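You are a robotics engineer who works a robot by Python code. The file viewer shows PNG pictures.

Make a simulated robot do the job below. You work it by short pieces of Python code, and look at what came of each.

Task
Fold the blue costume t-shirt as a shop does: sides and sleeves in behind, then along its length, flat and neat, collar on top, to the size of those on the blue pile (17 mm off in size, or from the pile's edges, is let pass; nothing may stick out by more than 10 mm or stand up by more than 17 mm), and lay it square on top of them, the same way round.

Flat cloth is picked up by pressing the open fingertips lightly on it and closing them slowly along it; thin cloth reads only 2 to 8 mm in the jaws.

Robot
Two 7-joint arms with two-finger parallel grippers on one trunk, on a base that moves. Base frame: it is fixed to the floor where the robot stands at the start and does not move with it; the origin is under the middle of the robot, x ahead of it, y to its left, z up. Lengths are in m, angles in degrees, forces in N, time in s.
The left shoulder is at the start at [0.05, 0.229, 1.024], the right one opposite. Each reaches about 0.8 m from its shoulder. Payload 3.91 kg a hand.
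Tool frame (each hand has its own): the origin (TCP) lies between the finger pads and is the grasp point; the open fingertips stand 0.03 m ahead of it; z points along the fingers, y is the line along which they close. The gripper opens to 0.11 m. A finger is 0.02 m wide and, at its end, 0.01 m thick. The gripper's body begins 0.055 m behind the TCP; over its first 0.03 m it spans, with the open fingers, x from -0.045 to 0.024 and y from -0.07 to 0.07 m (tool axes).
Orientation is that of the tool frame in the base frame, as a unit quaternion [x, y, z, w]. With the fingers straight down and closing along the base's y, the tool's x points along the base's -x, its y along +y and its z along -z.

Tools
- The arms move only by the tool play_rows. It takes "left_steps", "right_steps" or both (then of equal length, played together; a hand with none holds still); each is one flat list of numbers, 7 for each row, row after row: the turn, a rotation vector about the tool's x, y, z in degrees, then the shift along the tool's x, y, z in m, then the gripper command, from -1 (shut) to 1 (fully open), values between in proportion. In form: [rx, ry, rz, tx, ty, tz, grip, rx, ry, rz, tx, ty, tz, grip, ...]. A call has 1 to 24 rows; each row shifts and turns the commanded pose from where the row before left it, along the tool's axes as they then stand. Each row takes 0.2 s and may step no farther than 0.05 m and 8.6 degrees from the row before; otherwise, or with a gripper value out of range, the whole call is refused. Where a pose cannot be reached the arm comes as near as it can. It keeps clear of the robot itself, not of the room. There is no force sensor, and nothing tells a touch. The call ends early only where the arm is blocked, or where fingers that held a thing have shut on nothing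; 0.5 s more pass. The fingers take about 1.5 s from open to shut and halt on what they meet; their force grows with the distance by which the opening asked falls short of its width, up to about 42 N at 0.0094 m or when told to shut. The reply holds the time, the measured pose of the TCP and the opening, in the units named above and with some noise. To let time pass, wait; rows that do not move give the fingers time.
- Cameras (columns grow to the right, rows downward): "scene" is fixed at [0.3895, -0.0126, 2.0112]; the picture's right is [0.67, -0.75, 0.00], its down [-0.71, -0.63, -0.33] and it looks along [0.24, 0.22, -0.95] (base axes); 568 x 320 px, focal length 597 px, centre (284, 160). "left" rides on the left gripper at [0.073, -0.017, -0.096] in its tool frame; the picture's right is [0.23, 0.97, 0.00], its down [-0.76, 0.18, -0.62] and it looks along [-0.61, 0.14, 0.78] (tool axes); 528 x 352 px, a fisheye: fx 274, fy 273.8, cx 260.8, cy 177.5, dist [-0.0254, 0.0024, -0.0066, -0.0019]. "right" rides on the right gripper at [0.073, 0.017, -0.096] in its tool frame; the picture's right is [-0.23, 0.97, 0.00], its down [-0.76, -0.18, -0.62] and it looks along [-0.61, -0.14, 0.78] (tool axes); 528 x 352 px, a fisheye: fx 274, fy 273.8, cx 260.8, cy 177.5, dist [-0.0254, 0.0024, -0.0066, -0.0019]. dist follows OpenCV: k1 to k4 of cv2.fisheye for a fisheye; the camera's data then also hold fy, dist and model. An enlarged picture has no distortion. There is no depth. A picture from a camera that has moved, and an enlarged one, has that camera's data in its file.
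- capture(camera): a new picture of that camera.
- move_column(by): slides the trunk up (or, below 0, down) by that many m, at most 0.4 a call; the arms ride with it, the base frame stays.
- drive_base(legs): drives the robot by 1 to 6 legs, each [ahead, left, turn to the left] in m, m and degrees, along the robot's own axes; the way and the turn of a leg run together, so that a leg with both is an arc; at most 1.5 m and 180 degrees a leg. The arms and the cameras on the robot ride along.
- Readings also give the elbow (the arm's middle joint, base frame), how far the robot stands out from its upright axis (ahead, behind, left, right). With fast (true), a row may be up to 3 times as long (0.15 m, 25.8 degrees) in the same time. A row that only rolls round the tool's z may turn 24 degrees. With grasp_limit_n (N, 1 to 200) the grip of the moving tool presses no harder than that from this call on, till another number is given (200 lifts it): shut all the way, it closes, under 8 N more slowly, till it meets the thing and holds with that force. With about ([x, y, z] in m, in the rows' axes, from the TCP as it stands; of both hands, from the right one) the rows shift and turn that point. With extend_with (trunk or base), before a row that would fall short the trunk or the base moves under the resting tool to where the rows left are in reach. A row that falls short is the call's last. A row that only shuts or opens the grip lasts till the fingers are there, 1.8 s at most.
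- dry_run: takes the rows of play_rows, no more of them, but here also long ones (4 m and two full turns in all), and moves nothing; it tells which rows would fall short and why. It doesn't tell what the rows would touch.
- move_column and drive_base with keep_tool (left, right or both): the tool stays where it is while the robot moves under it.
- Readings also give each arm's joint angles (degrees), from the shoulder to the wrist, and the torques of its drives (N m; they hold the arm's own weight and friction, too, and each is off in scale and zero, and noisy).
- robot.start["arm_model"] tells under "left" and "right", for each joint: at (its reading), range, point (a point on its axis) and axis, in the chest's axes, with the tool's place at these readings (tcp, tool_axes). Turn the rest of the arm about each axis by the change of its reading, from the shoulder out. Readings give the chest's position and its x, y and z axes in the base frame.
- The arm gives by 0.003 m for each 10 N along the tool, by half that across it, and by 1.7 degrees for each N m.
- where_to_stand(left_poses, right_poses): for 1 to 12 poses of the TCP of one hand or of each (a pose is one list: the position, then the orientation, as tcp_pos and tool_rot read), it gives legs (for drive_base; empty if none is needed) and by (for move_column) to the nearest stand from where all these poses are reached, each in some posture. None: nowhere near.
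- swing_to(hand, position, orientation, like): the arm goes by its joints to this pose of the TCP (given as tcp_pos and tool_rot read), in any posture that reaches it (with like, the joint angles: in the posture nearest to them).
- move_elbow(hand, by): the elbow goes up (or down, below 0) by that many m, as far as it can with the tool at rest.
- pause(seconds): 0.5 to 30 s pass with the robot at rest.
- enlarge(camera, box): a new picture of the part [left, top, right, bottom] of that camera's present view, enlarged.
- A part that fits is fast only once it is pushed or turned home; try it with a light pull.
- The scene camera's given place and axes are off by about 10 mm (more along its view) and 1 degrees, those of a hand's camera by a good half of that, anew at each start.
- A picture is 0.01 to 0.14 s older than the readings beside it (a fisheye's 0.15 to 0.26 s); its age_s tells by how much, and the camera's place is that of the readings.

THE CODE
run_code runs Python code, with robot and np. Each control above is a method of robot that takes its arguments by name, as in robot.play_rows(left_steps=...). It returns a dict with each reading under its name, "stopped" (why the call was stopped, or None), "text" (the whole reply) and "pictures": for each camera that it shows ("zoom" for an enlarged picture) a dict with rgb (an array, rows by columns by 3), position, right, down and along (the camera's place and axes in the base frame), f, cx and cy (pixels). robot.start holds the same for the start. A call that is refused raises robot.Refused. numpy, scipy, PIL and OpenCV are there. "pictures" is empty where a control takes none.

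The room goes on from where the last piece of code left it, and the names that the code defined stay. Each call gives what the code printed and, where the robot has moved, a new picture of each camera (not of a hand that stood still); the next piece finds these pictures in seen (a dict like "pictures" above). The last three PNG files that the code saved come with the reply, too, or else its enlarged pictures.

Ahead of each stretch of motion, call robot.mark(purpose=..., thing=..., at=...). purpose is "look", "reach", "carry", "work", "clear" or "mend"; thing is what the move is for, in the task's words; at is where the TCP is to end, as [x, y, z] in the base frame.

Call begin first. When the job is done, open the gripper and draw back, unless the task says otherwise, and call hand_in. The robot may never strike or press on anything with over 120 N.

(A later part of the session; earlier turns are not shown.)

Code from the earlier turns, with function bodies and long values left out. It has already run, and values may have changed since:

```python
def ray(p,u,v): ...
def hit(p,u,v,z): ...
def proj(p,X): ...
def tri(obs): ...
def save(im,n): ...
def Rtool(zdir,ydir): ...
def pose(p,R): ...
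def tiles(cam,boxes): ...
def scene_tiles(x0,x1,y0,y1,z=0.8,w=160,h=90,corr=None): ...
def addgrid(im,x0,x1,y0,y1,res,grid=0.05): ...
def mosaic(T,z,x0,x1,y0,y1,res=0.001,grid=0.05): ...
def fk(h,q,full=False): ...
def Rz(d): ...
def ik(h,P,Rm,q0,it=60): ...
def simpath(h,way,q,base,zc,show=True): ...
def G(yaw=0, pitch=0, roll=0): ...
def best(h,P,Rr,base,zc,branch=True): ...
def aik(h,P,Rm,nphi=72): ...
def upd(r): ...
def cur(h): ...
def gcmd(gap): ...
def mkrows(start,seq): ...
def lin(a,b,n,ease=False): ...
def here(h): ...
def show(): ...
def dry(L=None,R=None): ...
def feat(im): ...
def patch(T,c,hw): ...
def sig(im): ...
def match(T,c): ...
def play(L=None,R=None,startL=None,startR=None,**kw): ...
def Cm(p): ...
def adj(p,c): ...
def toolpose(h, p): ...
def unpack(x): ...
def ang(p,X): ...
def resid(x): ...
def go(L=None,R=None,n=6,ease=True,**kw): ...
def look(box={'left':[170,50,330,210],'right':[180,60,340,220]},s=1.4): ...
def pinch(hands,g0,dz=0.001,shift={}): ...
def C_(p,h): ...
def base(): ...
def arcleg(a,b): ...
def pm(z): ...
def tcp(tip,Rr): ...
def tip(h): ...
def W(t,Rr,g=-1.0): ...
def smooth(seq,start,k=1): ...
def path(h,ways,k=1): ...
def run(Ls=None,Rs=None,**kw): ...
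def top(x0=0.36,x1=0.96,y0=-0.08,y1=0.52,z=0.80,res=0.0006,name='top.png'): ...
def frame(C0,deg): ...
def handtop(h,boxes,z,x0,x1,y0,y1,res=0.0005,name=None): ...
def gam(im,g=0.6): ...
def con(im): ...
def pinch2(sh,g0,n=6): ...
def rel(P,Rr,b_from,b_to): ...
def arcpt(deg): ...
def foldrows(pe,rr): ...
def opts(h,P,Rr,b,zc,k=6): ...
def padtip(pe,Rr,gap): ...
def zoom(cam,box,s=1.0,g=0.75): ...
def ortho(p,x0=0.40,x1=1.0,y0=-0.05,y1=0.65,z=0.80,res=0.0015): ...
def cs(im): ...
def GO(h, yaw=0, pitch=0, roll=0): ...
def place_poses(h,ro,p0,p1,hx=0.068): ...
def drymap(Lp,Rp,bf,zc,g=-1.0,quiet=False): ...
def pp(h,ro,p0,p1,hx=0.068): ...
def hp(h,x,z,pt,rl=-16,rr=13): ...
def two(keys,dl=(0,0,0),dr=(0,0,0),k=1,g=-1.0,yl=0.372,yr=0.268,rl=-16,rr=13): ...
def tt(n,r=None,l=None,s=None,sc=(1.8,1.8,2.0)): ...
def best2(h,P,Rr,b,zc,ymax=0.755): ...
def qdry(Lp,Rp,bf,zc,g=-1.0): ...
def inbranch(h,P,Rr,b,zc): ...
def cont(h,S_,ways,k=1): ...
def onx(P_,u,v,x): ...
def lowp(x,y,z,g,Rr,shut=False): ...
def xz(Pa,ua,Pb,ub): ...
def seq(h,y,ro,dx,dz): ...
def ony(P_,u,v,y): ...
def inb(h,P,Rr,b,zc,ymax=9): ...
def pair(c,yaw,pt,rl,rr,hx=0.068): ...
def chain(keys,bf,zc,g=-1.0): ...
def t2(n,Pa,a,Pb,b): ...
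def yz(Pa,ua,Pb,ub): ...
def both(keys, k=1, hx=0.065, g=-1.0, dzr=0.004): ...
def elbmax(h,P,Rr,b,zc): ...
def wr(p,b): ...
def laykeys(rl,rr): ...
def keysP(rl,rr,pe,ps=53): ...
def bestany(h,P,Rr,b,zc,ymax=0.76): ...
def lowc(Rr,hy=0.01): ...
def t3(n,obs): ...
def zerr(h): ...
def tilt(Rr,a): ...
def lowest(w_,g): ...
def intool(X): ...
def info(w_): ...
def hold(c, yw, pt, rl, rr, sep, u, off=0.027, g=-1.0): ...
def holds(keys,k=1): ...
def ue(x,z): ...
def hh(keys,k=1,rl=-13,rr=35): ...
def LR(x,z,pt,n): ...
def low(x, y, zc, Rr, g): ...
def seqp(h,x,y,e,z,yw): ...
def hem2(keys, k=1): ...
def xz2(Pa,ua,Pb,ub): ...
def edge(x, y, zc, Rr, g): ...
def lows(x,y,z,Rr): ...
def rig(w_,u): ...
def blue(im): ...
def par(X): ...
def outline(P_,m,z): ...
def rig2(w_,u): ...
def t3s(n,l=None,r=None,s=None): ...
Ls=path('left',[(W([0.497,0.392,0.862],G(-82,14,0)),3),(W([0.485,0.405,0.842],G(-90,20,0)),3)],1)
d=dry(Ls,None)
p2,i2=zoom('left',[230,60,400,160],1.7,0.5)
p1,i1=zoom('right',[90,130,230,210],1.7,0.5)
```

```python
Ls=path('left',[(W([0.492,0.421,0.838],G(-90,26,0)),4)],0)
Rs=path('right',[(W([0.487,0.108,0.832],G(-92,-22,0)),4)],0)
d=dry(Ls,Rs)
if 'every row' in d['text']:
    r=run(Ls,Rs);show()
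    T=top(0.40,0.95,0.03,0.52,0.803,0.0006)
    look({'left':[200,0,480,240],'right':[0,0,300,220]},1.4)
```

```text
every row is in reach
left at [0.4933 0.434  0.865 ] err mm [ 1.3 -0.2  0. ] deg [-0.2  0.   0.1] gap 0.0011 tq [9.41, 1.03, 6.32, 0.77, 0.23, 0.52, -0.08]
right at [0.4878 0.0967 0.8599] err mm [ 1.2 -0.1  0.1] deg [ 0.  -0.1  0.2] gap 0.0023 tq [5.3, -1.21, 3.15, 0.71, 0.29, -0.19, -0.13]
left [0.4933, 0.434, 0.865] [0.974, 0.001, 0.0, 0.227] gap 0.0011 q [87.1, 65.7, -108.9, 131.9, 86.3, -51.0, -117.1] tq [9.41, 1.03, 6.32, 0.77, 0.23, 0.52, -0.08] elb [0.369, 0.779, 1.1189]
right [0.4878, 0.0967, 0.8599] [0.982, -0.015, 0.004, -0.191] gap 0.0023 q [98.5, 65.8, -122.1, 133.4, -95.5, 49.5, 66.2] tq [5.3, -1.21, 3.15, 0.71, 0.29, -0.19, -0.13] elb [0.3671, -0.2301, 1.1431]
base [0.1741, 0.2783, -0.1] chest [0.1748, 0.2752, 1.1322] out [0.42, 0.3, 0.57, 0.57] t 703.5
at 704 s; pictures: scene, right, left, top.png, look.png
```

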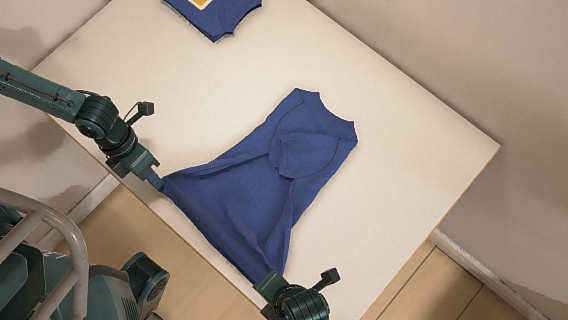

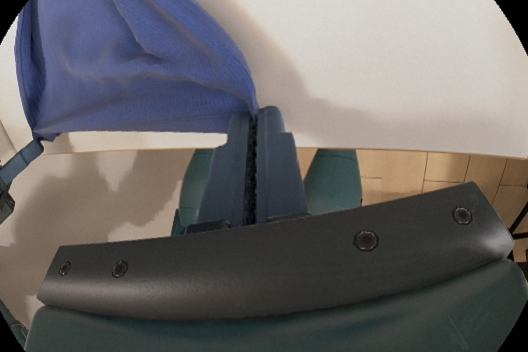

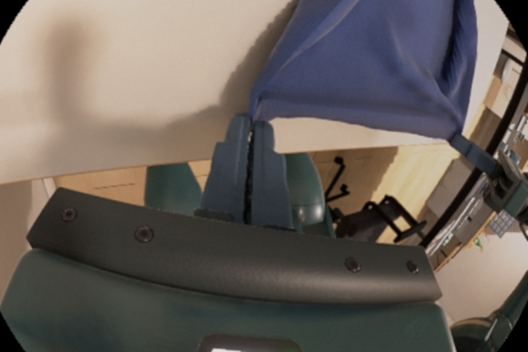

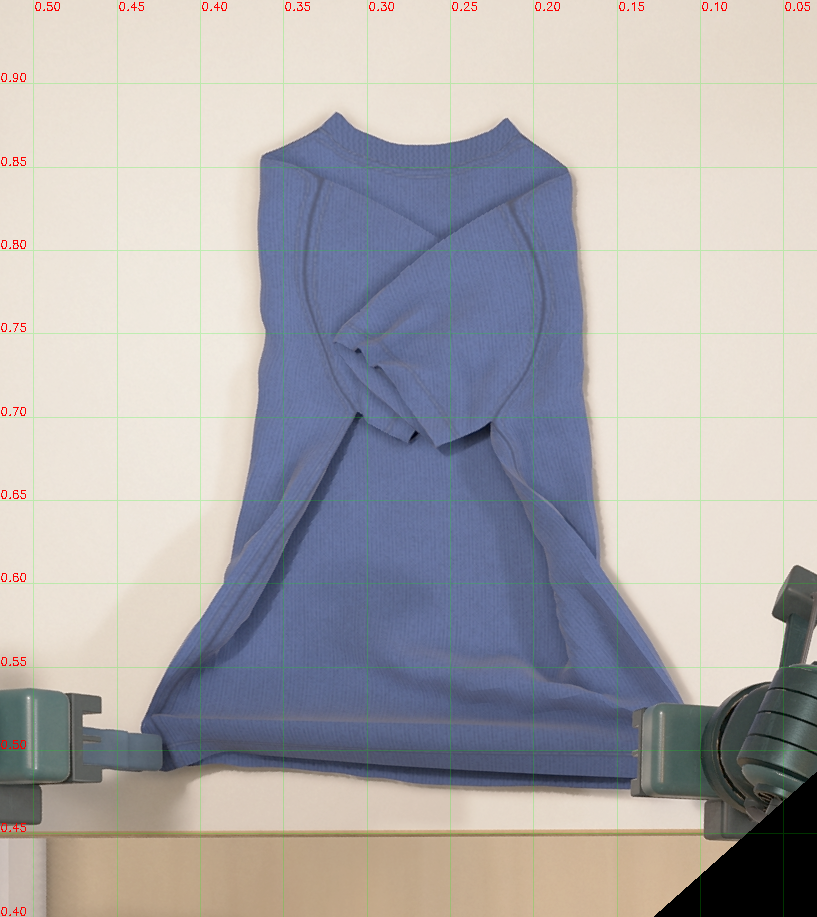

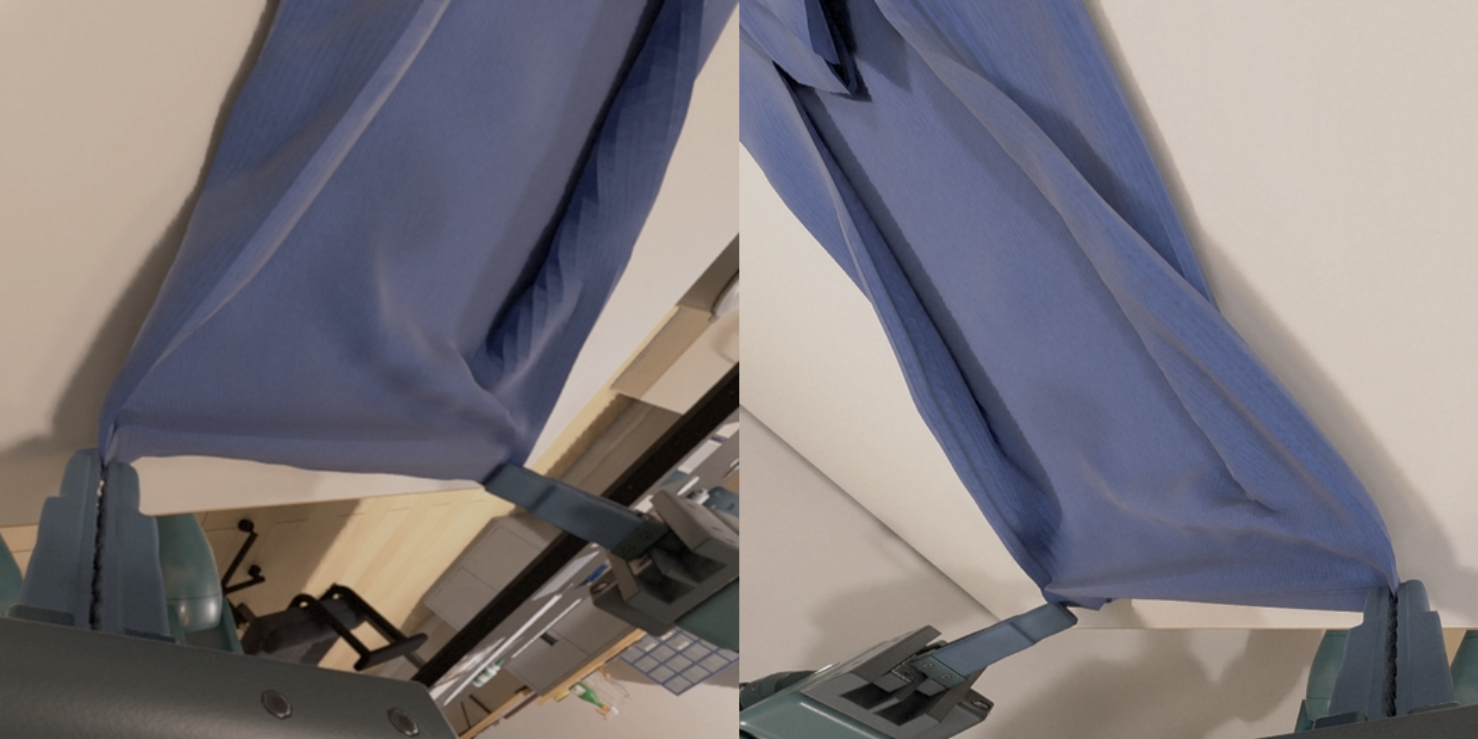

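```python
robot.mark(purpose='work',thing='blue costume t-shirt (fold the sides in)',at=[0.47,0.385,0.893])
Ls=path('left',[(W([0.486,0.416,0.838],G(-90,20,0)),2),(W([0.478,0.402,0.850],G(-90,13,0)),2),(W([0.470,0.380,0.862],G(-90,8,0)),3)],1)
Rs=path('right',[(W([0.482,0.122,0.838],G(-91,-18,0)),2),(W([0.474,0.138,0.853],G(-90,-11,0)),2),(W([0.466,0.160,0.867],G(-90,-4,0)),3)],1)
d=dry(Ls,Rs)
if 'every row' in d['text']:
    r=run(Ls,Rs);show()
    T=top(0.40,0.95,0.03,0.52,0.803,0.0006)
    look({'left':[200,0,480,240],'right':[20,0,300,220]},1.4)
```

```text
every row is in reach
left at [0.4709 0.3844 0.8915] err mm [ 0.9  0.2 -0.2] deg [-0.1  0.2 -0. ] gap 0.0011 tq [11.88, 0.7, 6.1, 0.46, 0.09, 0.26, -0.11]
right at [0.4663 0.1582 0.8972] err mm [0.3 0.3 0.3] deg [-0.1 -0.2 -0.1] gap 0.0023 tq [6.12, -0.22, 2.75, -0.43, 0.16, 0.03, -0.15]
left [0.4709, 0.3844, 0.8915] [0.997, 0.0, -0.002, 0.071] gap 0.0011 q [94.9, 43.7, -107.2, 135.4, 82.5, -69.7, -88.0] tq [11.88, 0.7, 6.1, 0.46, 0.09, 0.26, -0.11] elb [0.462, 0.7038, 1.1448]
right [0.4663, 0.1582, 0.8972] [0.999, -0.001, 0.002, -0.034] gap 0.0023 q [105.7, 39.4, -116.5, 136.3, -93.9, 66.2, 95.0] tq [6.12, -0.22, 2.75, -0.43, 0.16, 0.03, -0.15] elb [0.4689, -0.137, 1.19]
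base [0.1741, 0.2783, -0.1] chest [0.1749, 0.2749, 1.1311] out [0.4, 0.3, 0.5, 0.48] t 706.2
at 707 s; pictures: scene, right, left, top.png, look.png
```

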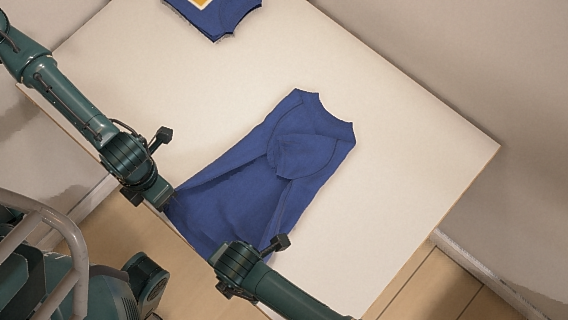

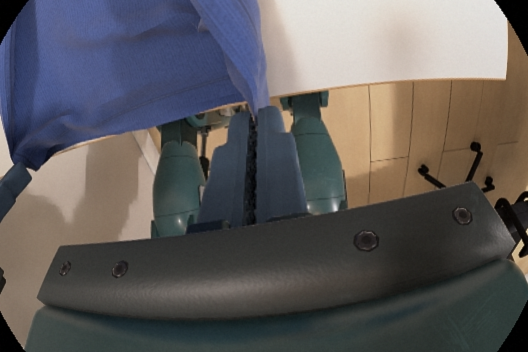

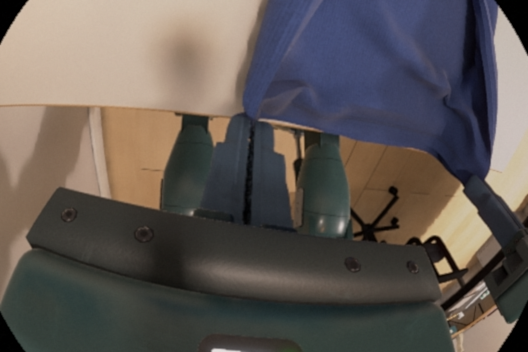

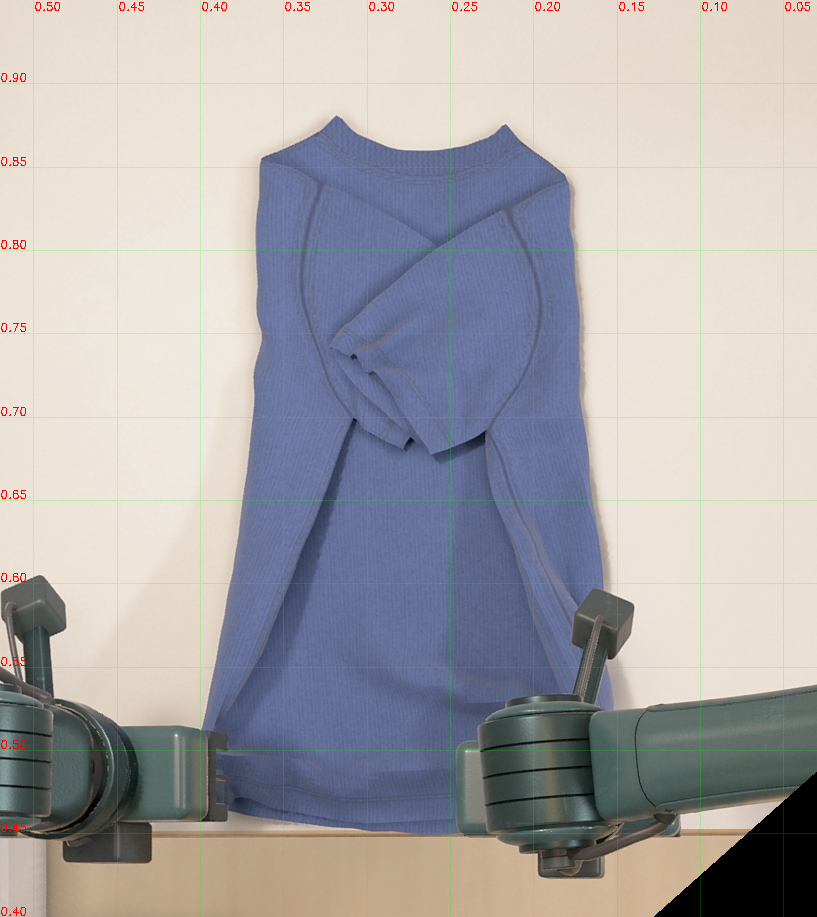

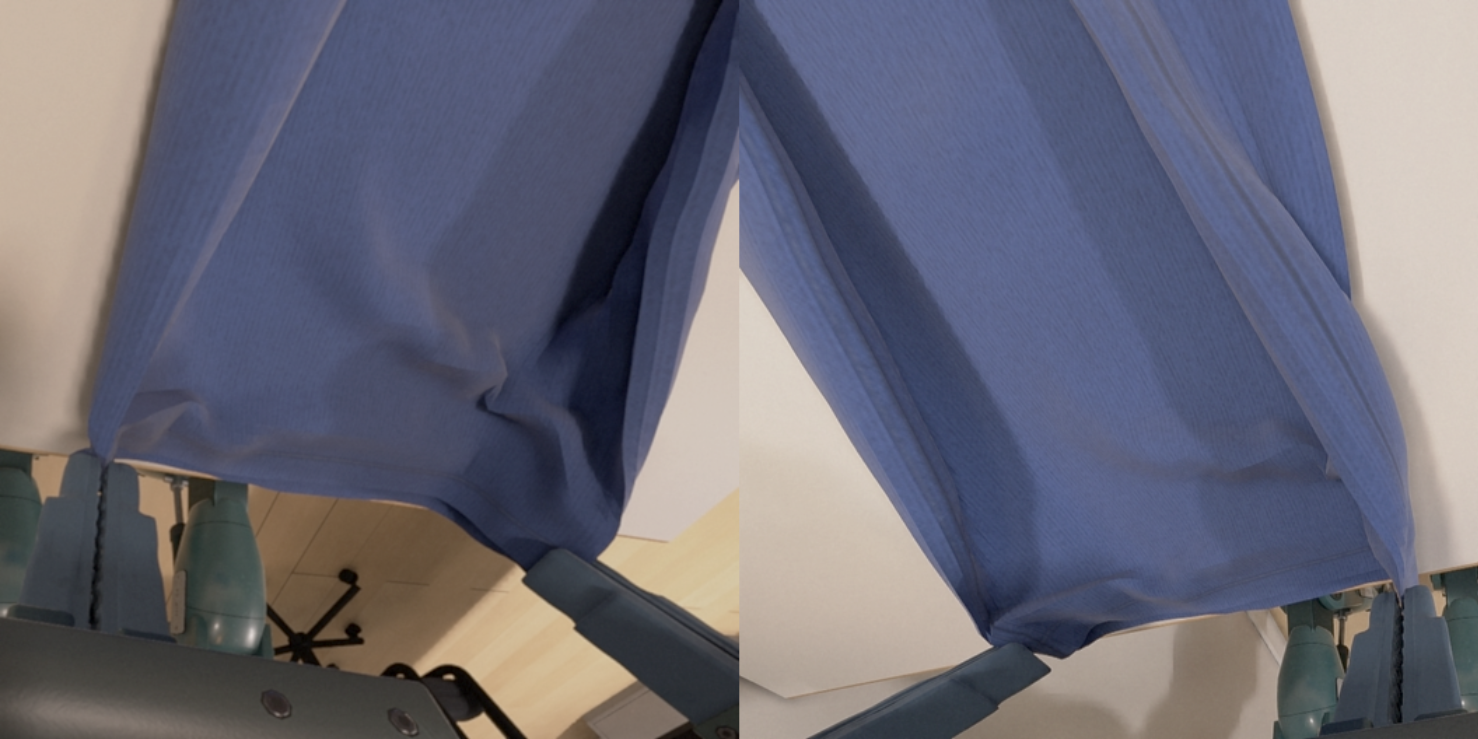

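```python
robot.mark(purpose='work',thing='blue costume t-shirt (fold the right side in)',at=[0.458,0.254,0.848])
Ls=path('left',[(W([0.471,0.376,0.862],G(-90,20,0)),3),(W([0.471,0.374,0.862],G(-90,28,0)),3),(W([0.471,0.374,0.862],G(-90,28,0)),5)],1)
Rs=path('right',[(W([0.465,0.195,0.873],G(-90,-3,0)),3),(W([0.462,0.224,0.861],G(-90,2,0)),3),(W([0.459,0.243,0.840],G(-90,7,0)),3),(W([0.458,0.249,0.822],G(-90,11,0)),2)],1)
d=dry(Ls,Rs)
if 'every row' in d['text']:
    r=run(Ls,Rs);show()
    T=top(0.40,0.95,0.03,0.52,0.803,0.0006)
    look({'left':[200,0,480,240],'right':[100,0,400,220]},1.4)
```

```text
every row is in reach
left at [0.4721 0.3885 0.8883] err mm [ 1.1  0.4 -0.2] deg [-0.   0.1 -0.1] gap 0.0011 tq [9.79, 0.29, 5.9, 0.84, 0.16, 0.64, -0.08]
right at [0.4581 0.2549 0.8513] err mm [ 0.1  0.2 -0.1] deg [-0.1 -0.4 -0.1] gap 0.0023 tq [7.23, 1.1, 2.37, 0.61, 0.06, 0.21, -0.21]
left [0.4721, 0.3885, 0.8883] [0.97, -0.001, -0.001, 0.242] gap 0.0011 q [87.8, 59.7, -105.8, 137.3, 82.7, -51.5, -103.8] tq [9.79, 0.29, 5.9, 0.84, 0.16, 0.64, -0.08] elb [0.3982, 0.7619, 1.119]
right [0.4581, 0.2549, 0.8513] [0.995, -0.001, 0.003, 0.097] gap 0.0023 q [99.3, 5.7, -116.0, 117.6, -89.5, 74.1, 109.3] tq [7.23, 1.1, 2.37, 0.61, 0.06, 0.21, -0.21] elb [0.532, 0.0331, 1.172]
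base [0.1741, 0.2783, -0.1] chest [0.175, 0.2754, 1.1305] out [0.42, 0.3, 0.55, 0.31] t 709.1
at 709 s; pictures: scene, right, left, top.png, look.png
```

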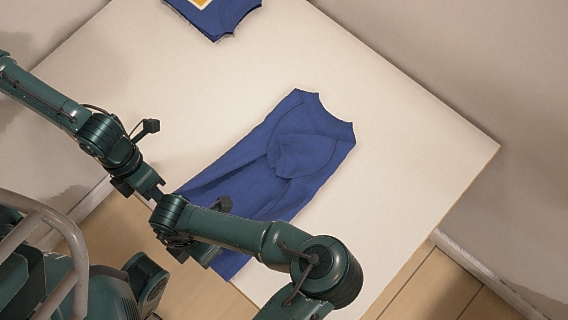

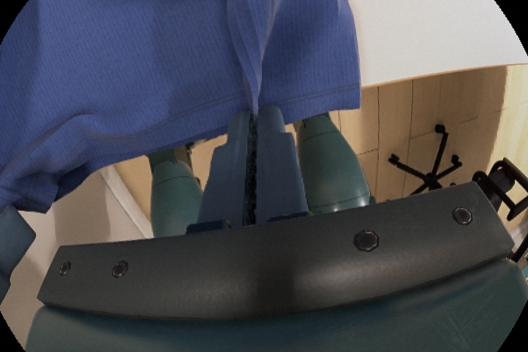

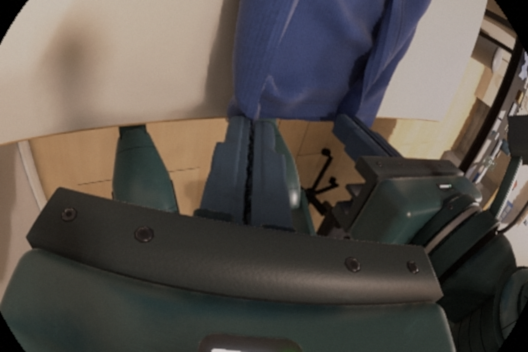

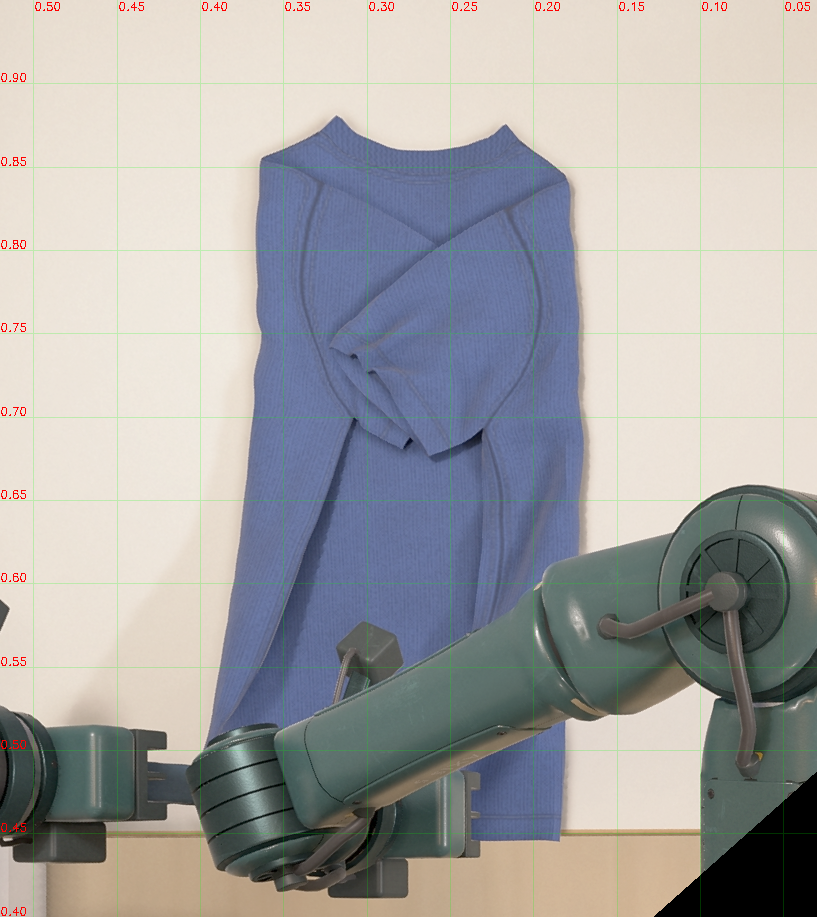

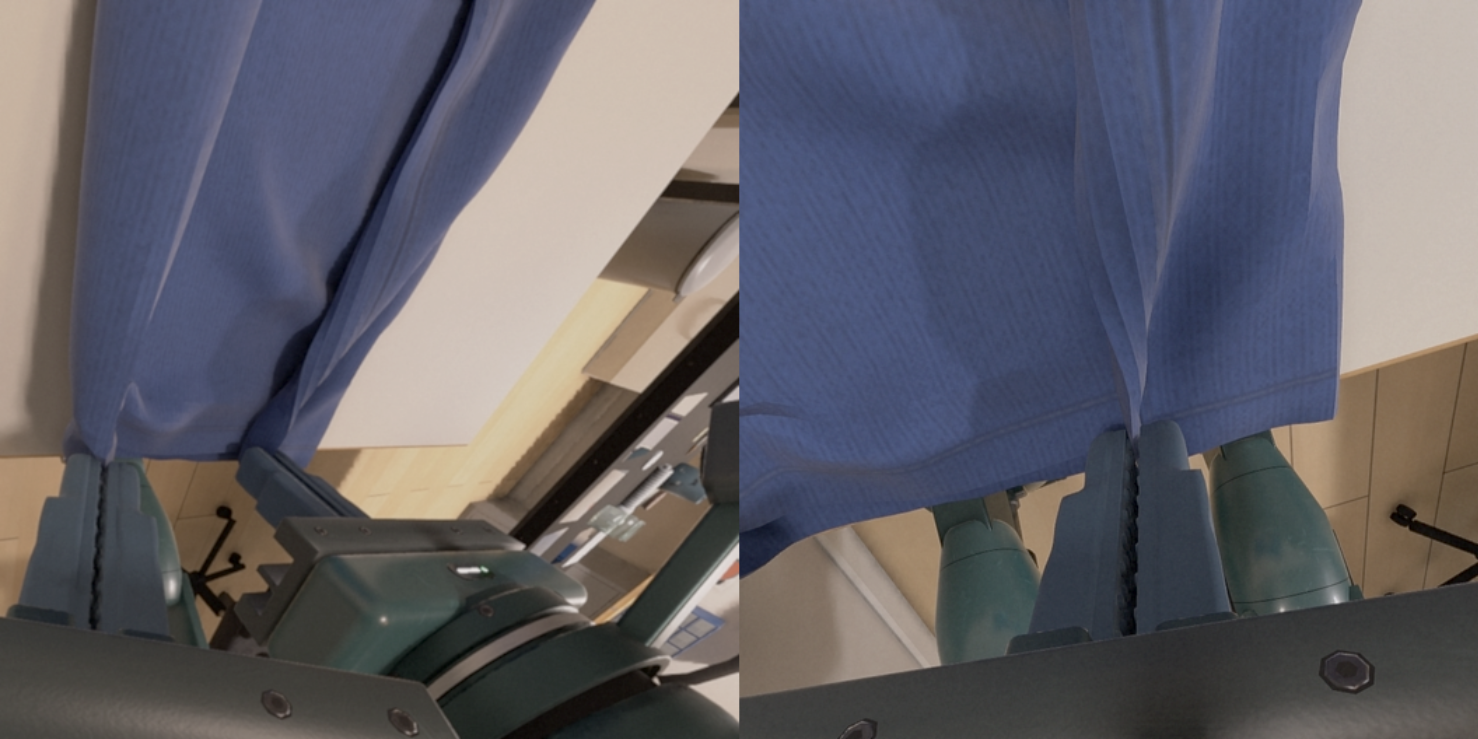

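```python
KR=G(-90,13,0)
r=run(None,path('right',[(W([0.458,0.254,0.8135],KR),2)],0))
robot.mark(purpose='clear',thing='blue costume t-shirt',at=[0.62,0.19,0.90])
Rs=path('right',[(W([0.458,0.262,0.8150],KR,gcmd(0.024)),3),(W([0.458,0.260,0.838],G(-90,9,0),gcmd(0.028)),2),(W([0.50,0.225,0.868],G(-90,0,0),gcmd(0.03)),2),(W([0.63,0.20,0.872],G(-90,-12,0),gcmd(0.03)),4)],0)
d=dry(None,Rs)
if 'every row' in d['text']:
    r=run(None,Rs)
    robot.mark(purpose='work',thing='blue costume t-shirt (fold the left side in)',at=[0.463,0.288,0.85])
    Ls=path('left',[(W([0.470,0.345,0.869],G(-90,14,0)),3),(W([0.467,0.316,0.857],G(-90,3,0)),3),(W([0.464,0.297,0.837],G(-90,-7,0)),3),(W([0.463,0.291,0.820],G(-90,-13,0)),2)],1)
    d=dry(Ls,None)
    if 'every row' in d['text']:
        r=run(Ls,None);show()
    T=top(0.40,0.95,0.03,0.52,0.803,0.0006)
    look({'left':[100,0,420,240],'right':[100,0,400,260]},1.4)
```

```text
right at [0.4584 0.2603 0.8428] err mm [ 0.4 -0.4  0.1] deg [ 0.  -0.1 -0.1] gap 0.0023 tq [6.71, 0.59, 2.8, 0.2, 0.11, 0.21, -0.09]
every row is in reach
right at [0.631  0.1925 0.9014] err mm [ 1.  -1.3  0.1] deg [ 0.2 -0.1  0.2] gap 0.0312 tq [8.55, 0.23, 4.22, -0.3, 0.14, -0.22, -0.07]
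every row is in reach
left at [0.464  0.2847 0.8495] err mm [1.  0.4 0.3] deg [-0. -0. -0.] gap 0.0011 tq [13.71, 0.16, 6.31, 0.02, 0.17, -0.37, 0.02]
left [0.464, 0.2847, 0.8495] [0.994, 0.0, 0.0, -0.113] gap 0.0011 q [92.6, 5.6, -110.4, 113.7, 88.3, -82.9, -72.3] tq [13.71, 0.16, 6.31, 0.02, 0.17, -0.37, 0.02] elb [0.5352, 0.516, 1.1361]
right [0.6305, 0.1929, 0.9013] [0.994, 0.001, 0.002, -0.105] gap 0.0312 q [97.9, 32.6, -107.8, 100.4, -80.6, 64.5, 64.3] tq [8.07, -0.68, 4.07, -0.57, 0.23, -0.18, -0.22] elb [0.4939, -0.105, 1.161]
base [0.1741, 0.2783, -0.1] chest [0.1748, 0.2752, 1.1289] out [0.56, 0.3, 0.31, 0.44] t 715.2
at 715 s; pictures: scene, right, left, top.png, look.png
```

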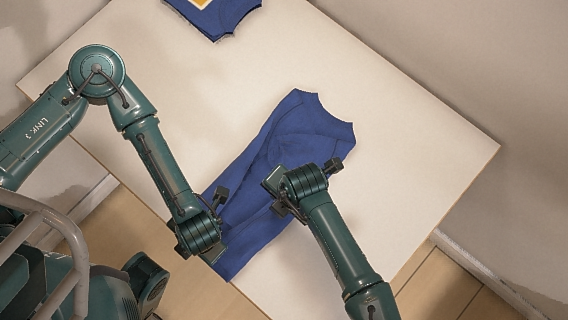

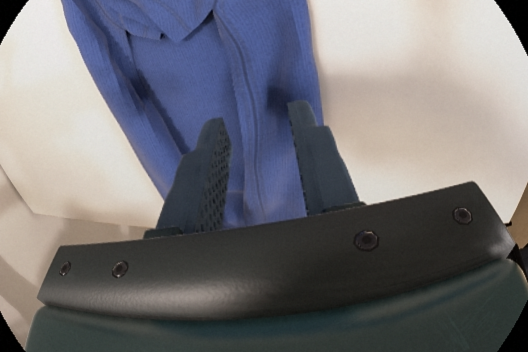

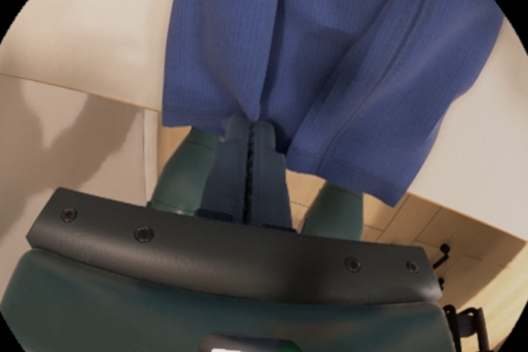

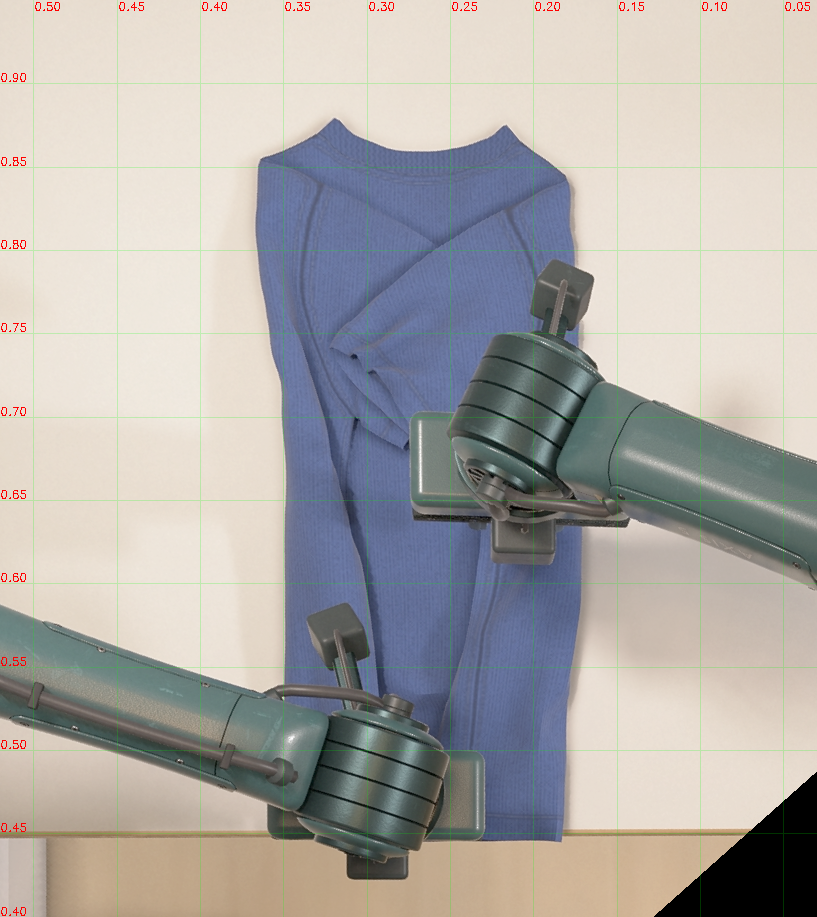

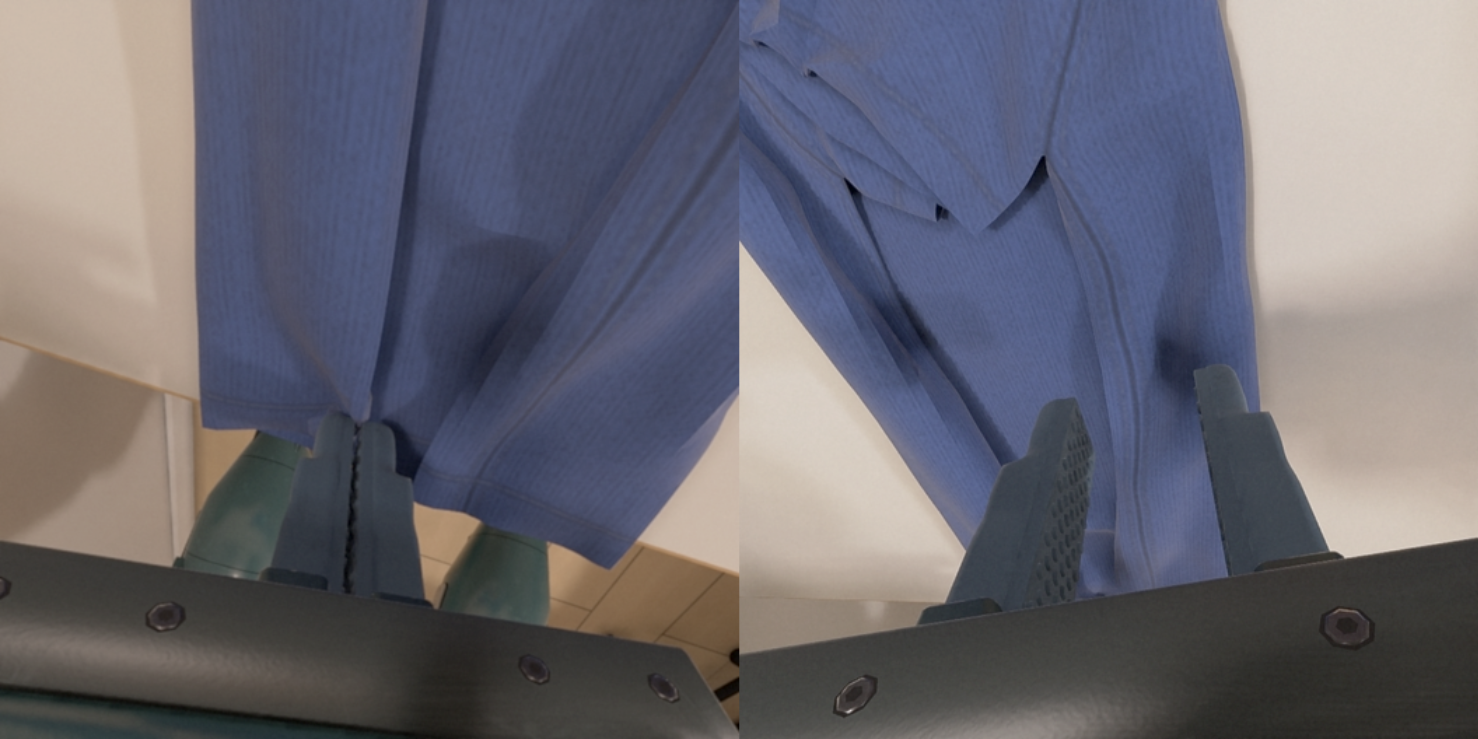

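```python
p2,i2=zoom('left',[140,0,420,230],1.7,0.55);save(i2,'z2.png')
p1,i1=zoom('right',[40,0,340,220],1.7,0.55);save(i1,'z1.png')
```

```text
at 715 s; pictures: z2.png, z1.png
```

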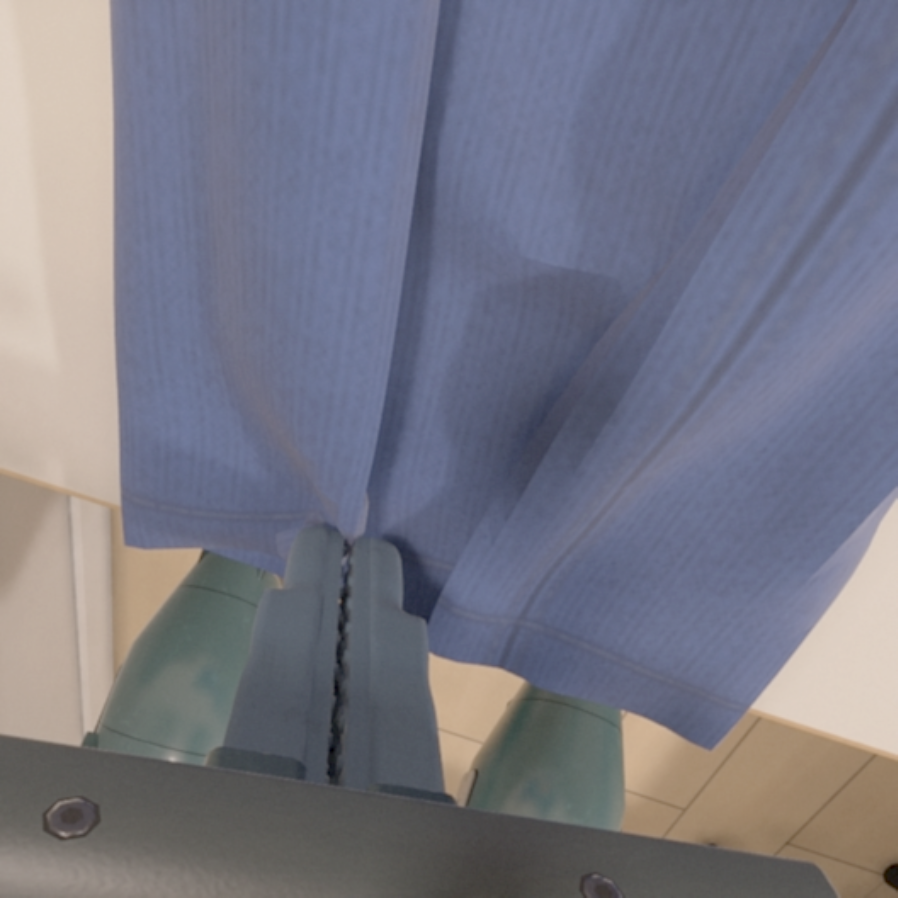

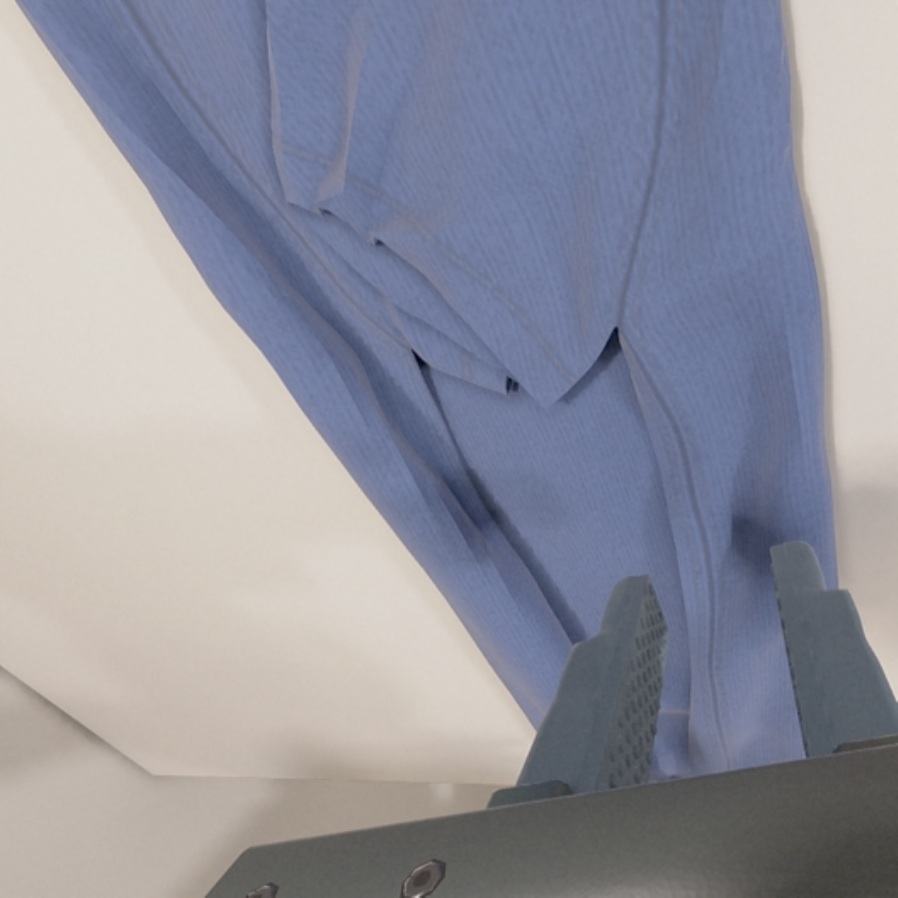

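```python
P2=C_(p2,'left');P1=C_(p1,'right')
for n,(u,v) in dict(cl=(125,545),c2=(118,300),c3=(112,5),ft=(430,650),seam=(503,665),cr=(711,749),e1=(400,300),e2=(440,0)).items():
    print(n,hit(P2,u/1.7,v/1.7,0.803).round(4))
for n,(u,v) in dict(armL=(415,350),e=(470,470),e2=(580,635),armR=(618,328),cuffL=(508,393),cuffR=(550,405),seamR=(700,520),edgeR=(672,520),cr=(830,480)).items():
    print(n,hit(P1,u/1.7,v/1.7,0.807).round(4))
```

```text
cl [0.4405 0.3533 0.803 ]
c2 [0.5009 0.3545 0.803 ]
c3 [0.5472 0.355  0.803 ]
ft [0.4388 0.2643 0.803 ]
seam [0.4416 0.2446 0.803 ]
cr [0.4367 0.1843 0.803 ]
e1 [0.5167 0.2937 0.803 ]
e2 [0.5587 0.2982 0.803 ]
armL [0.6991 0.3057 0.807 ]
e [0.6593 0.3081 0.807 ]
e2 [0.5795 0.294  0.807 ]
armR [0.6896 0.231  0.807 ]
cuffL [0.6805 0.2777 0.807 ]
cuffR [0.6741 0.2636 0.807 ]
seamR [0.6263 0.2203 0.807 ]
edgeR [0.6279 0.2314 0.807 ]
cr [0.6335 0.171  0.807 ]
at 715 s; pictures: none, as the robot has not moved
```

```python
KL=G(-90,-18,0)
r=run(path('left',[(W([0.464,0.294,0.8105],KL),2)],0),None)
robot.mark(purpose='clear',thing='blue costume t-shirt',at=[0.55,0.36,0.90])
Ls=path('left',[(W([0.464,0.286,0.8125],KL,gcmd(0.024)),3),(W([0.464,0.286,0.835],G(-90,-13,0),gcmd(0.028)),2),(W([0.485,0.315,0.868],G(-90,-2,0),gcmd(0.03)),2),(W([0.55,0.36,0.875],G(-90,10,0),gcmd(0.03)),3)],0)
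d=dry(Ls,None)
if 'every row' in d['text']:
    r=run(Ls,None);show()
    T=top(0.40,0.95,0.03,0.52,0.803,0.0006)
    look({'left':[150,0,450,240],'right':[40,0,340,260]},1.4)
```

```text
left at [0.4651 0.2844 0.8395] err mm [ 1.1 -0.3  0.5] deg [-0.2 -0.1 -0. ] gap 0.0011 tq [13.33, 0.62, 6.33, 0.21, 0.21, -0.52, -0.05]
every row is in reach
left at [0.5509 0.3655 0.9042] err mm [ 0.9  0.3 -0.3] deg [ 0.  -0.  -0.1] gap 0.0312 tq [13.93, 0.08, 6.99, 0.2, 0.03, 0.16, 0.02]
left [0.5509, 0.3655, 0.9042] [0.996, -0.001, 0.0, 0.087] gap 0.0312 q [93.9, 39.3, -102.4, 118.8, 89.9, -70.0, -101.2] tq [13.93, 0.08, 6.99, 0.2, 0.03, 0.16, 0.02] elb [0.4772, 0.685, 1.1448]
right [0.6304, 0.1929, 0.9014] [0.994, 0.001, 0.002, -0.105] gap 0.0312 q [97.6, 32.5, -108.0, 100.4, -80.8, 64.2, 64.3] tq [9.23, -0.24, 4.01, -0.48, 0.16, -0.19, -0.15] elb [0.495, -0.105, 1.162]
base [0.1741, 0.2783, -0.1] chest [0.1747, 0.2749, 1.1321] out [0.56, 0.3, 0.47, 0.45] t 718.8
at 719 s; pictures: scene, left, top.png, look.png
```

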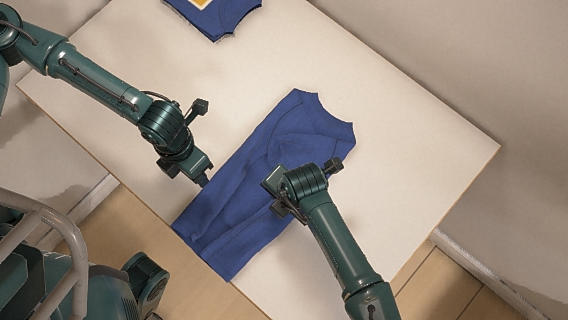

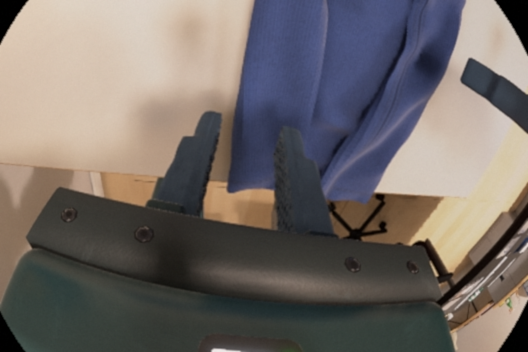

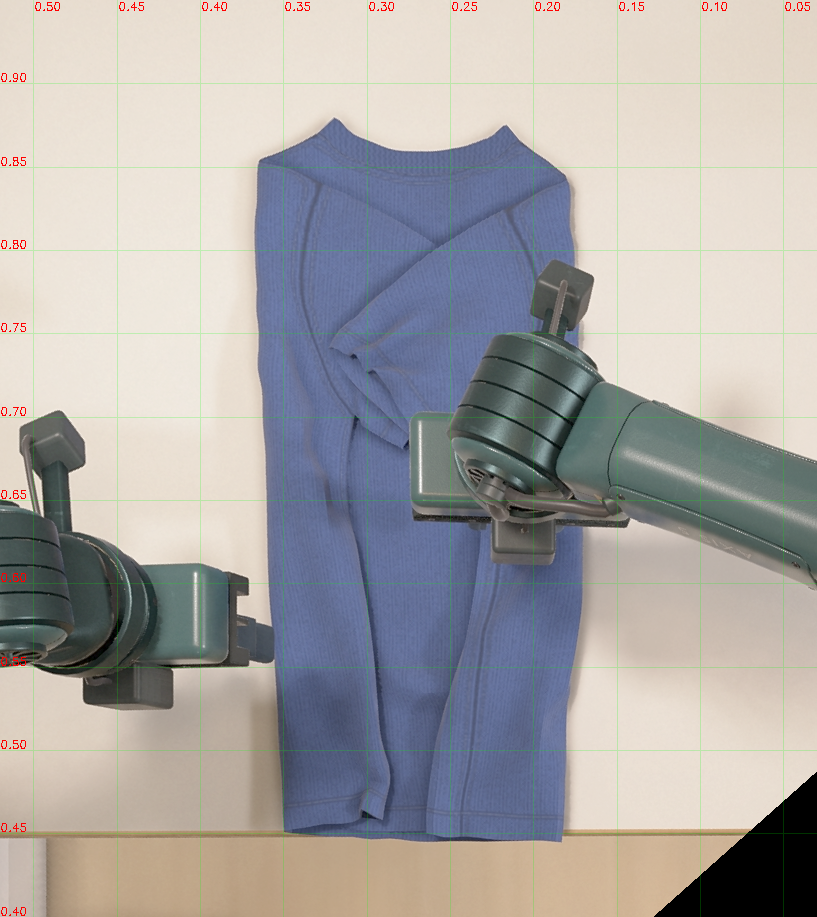

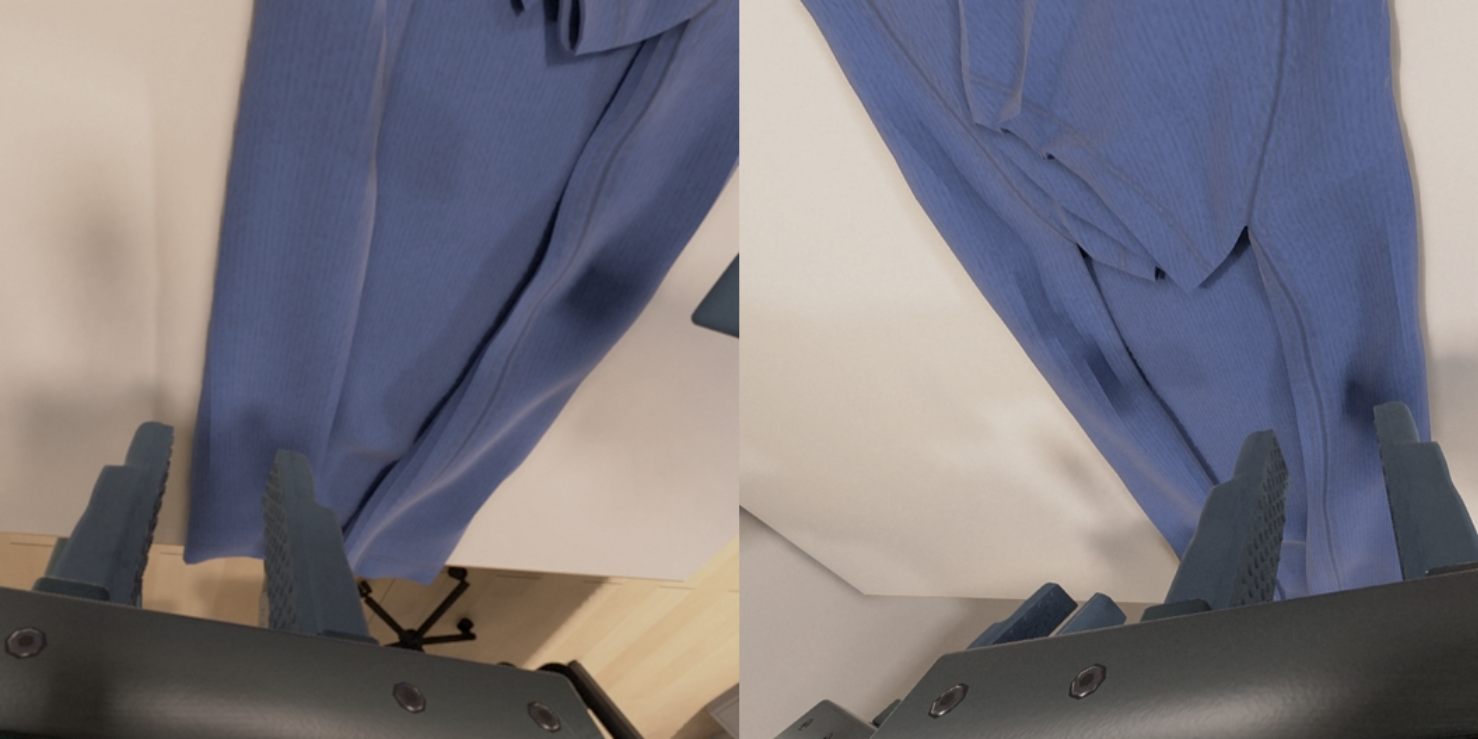

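```python
robot.mark(purpose='reach',thing='blue costume t-shirt (right side seam)',at=[0.655,0.227,0.837])
KP=G(-90,4,0)
Rs=path('right',[(lowp(0.657,0.240,0.84,0.031,KP),3),(lowp(0.657,0.240,0.815,0.031,KP),2),(lowp(0.657,0.240,0.806,0.031,KP),2)],1)
Ls=path('left',[(W([0.53,0.41,0.875],G(-90,14,0),gcmd(0.04)),7)],0)
d=dry(Ls,Rs)
if 'every row' in d['text']:
    r=run(Ls,Rs);print(zerr('right'))
    p1,i1=zoom('right',[150,20,350,200],1.7,0.5);save(i1,'z1.png')
    p2,i2=zoom('left',[350,0,480,110],1.7,0.5);save(i2,'z2.png')
```

```text
every row is in reach
left at [0.5309 0.4169 0.9044] err mm [ 0.9 -0.4  0.3] deg [ 0.1  0.  -0. ] gap 0.0399 tq [12.15, -0.01, 6.73, -0.04, 0.16, 0.19, 0.01]
right at [0.6576 0.2266 0.837 ] err mm [ 0.6 -0.  -0. ] deg [-0.2 -0.1  0.1] gap 0.0312 tq [9.25, -0.08, 4.01, -1.06, -0.01, -0.06, -0.16]
[ 0.6 -0.  -0. ]
at 721 s; pictures: scene, right, left, z1.png, z2.png
```

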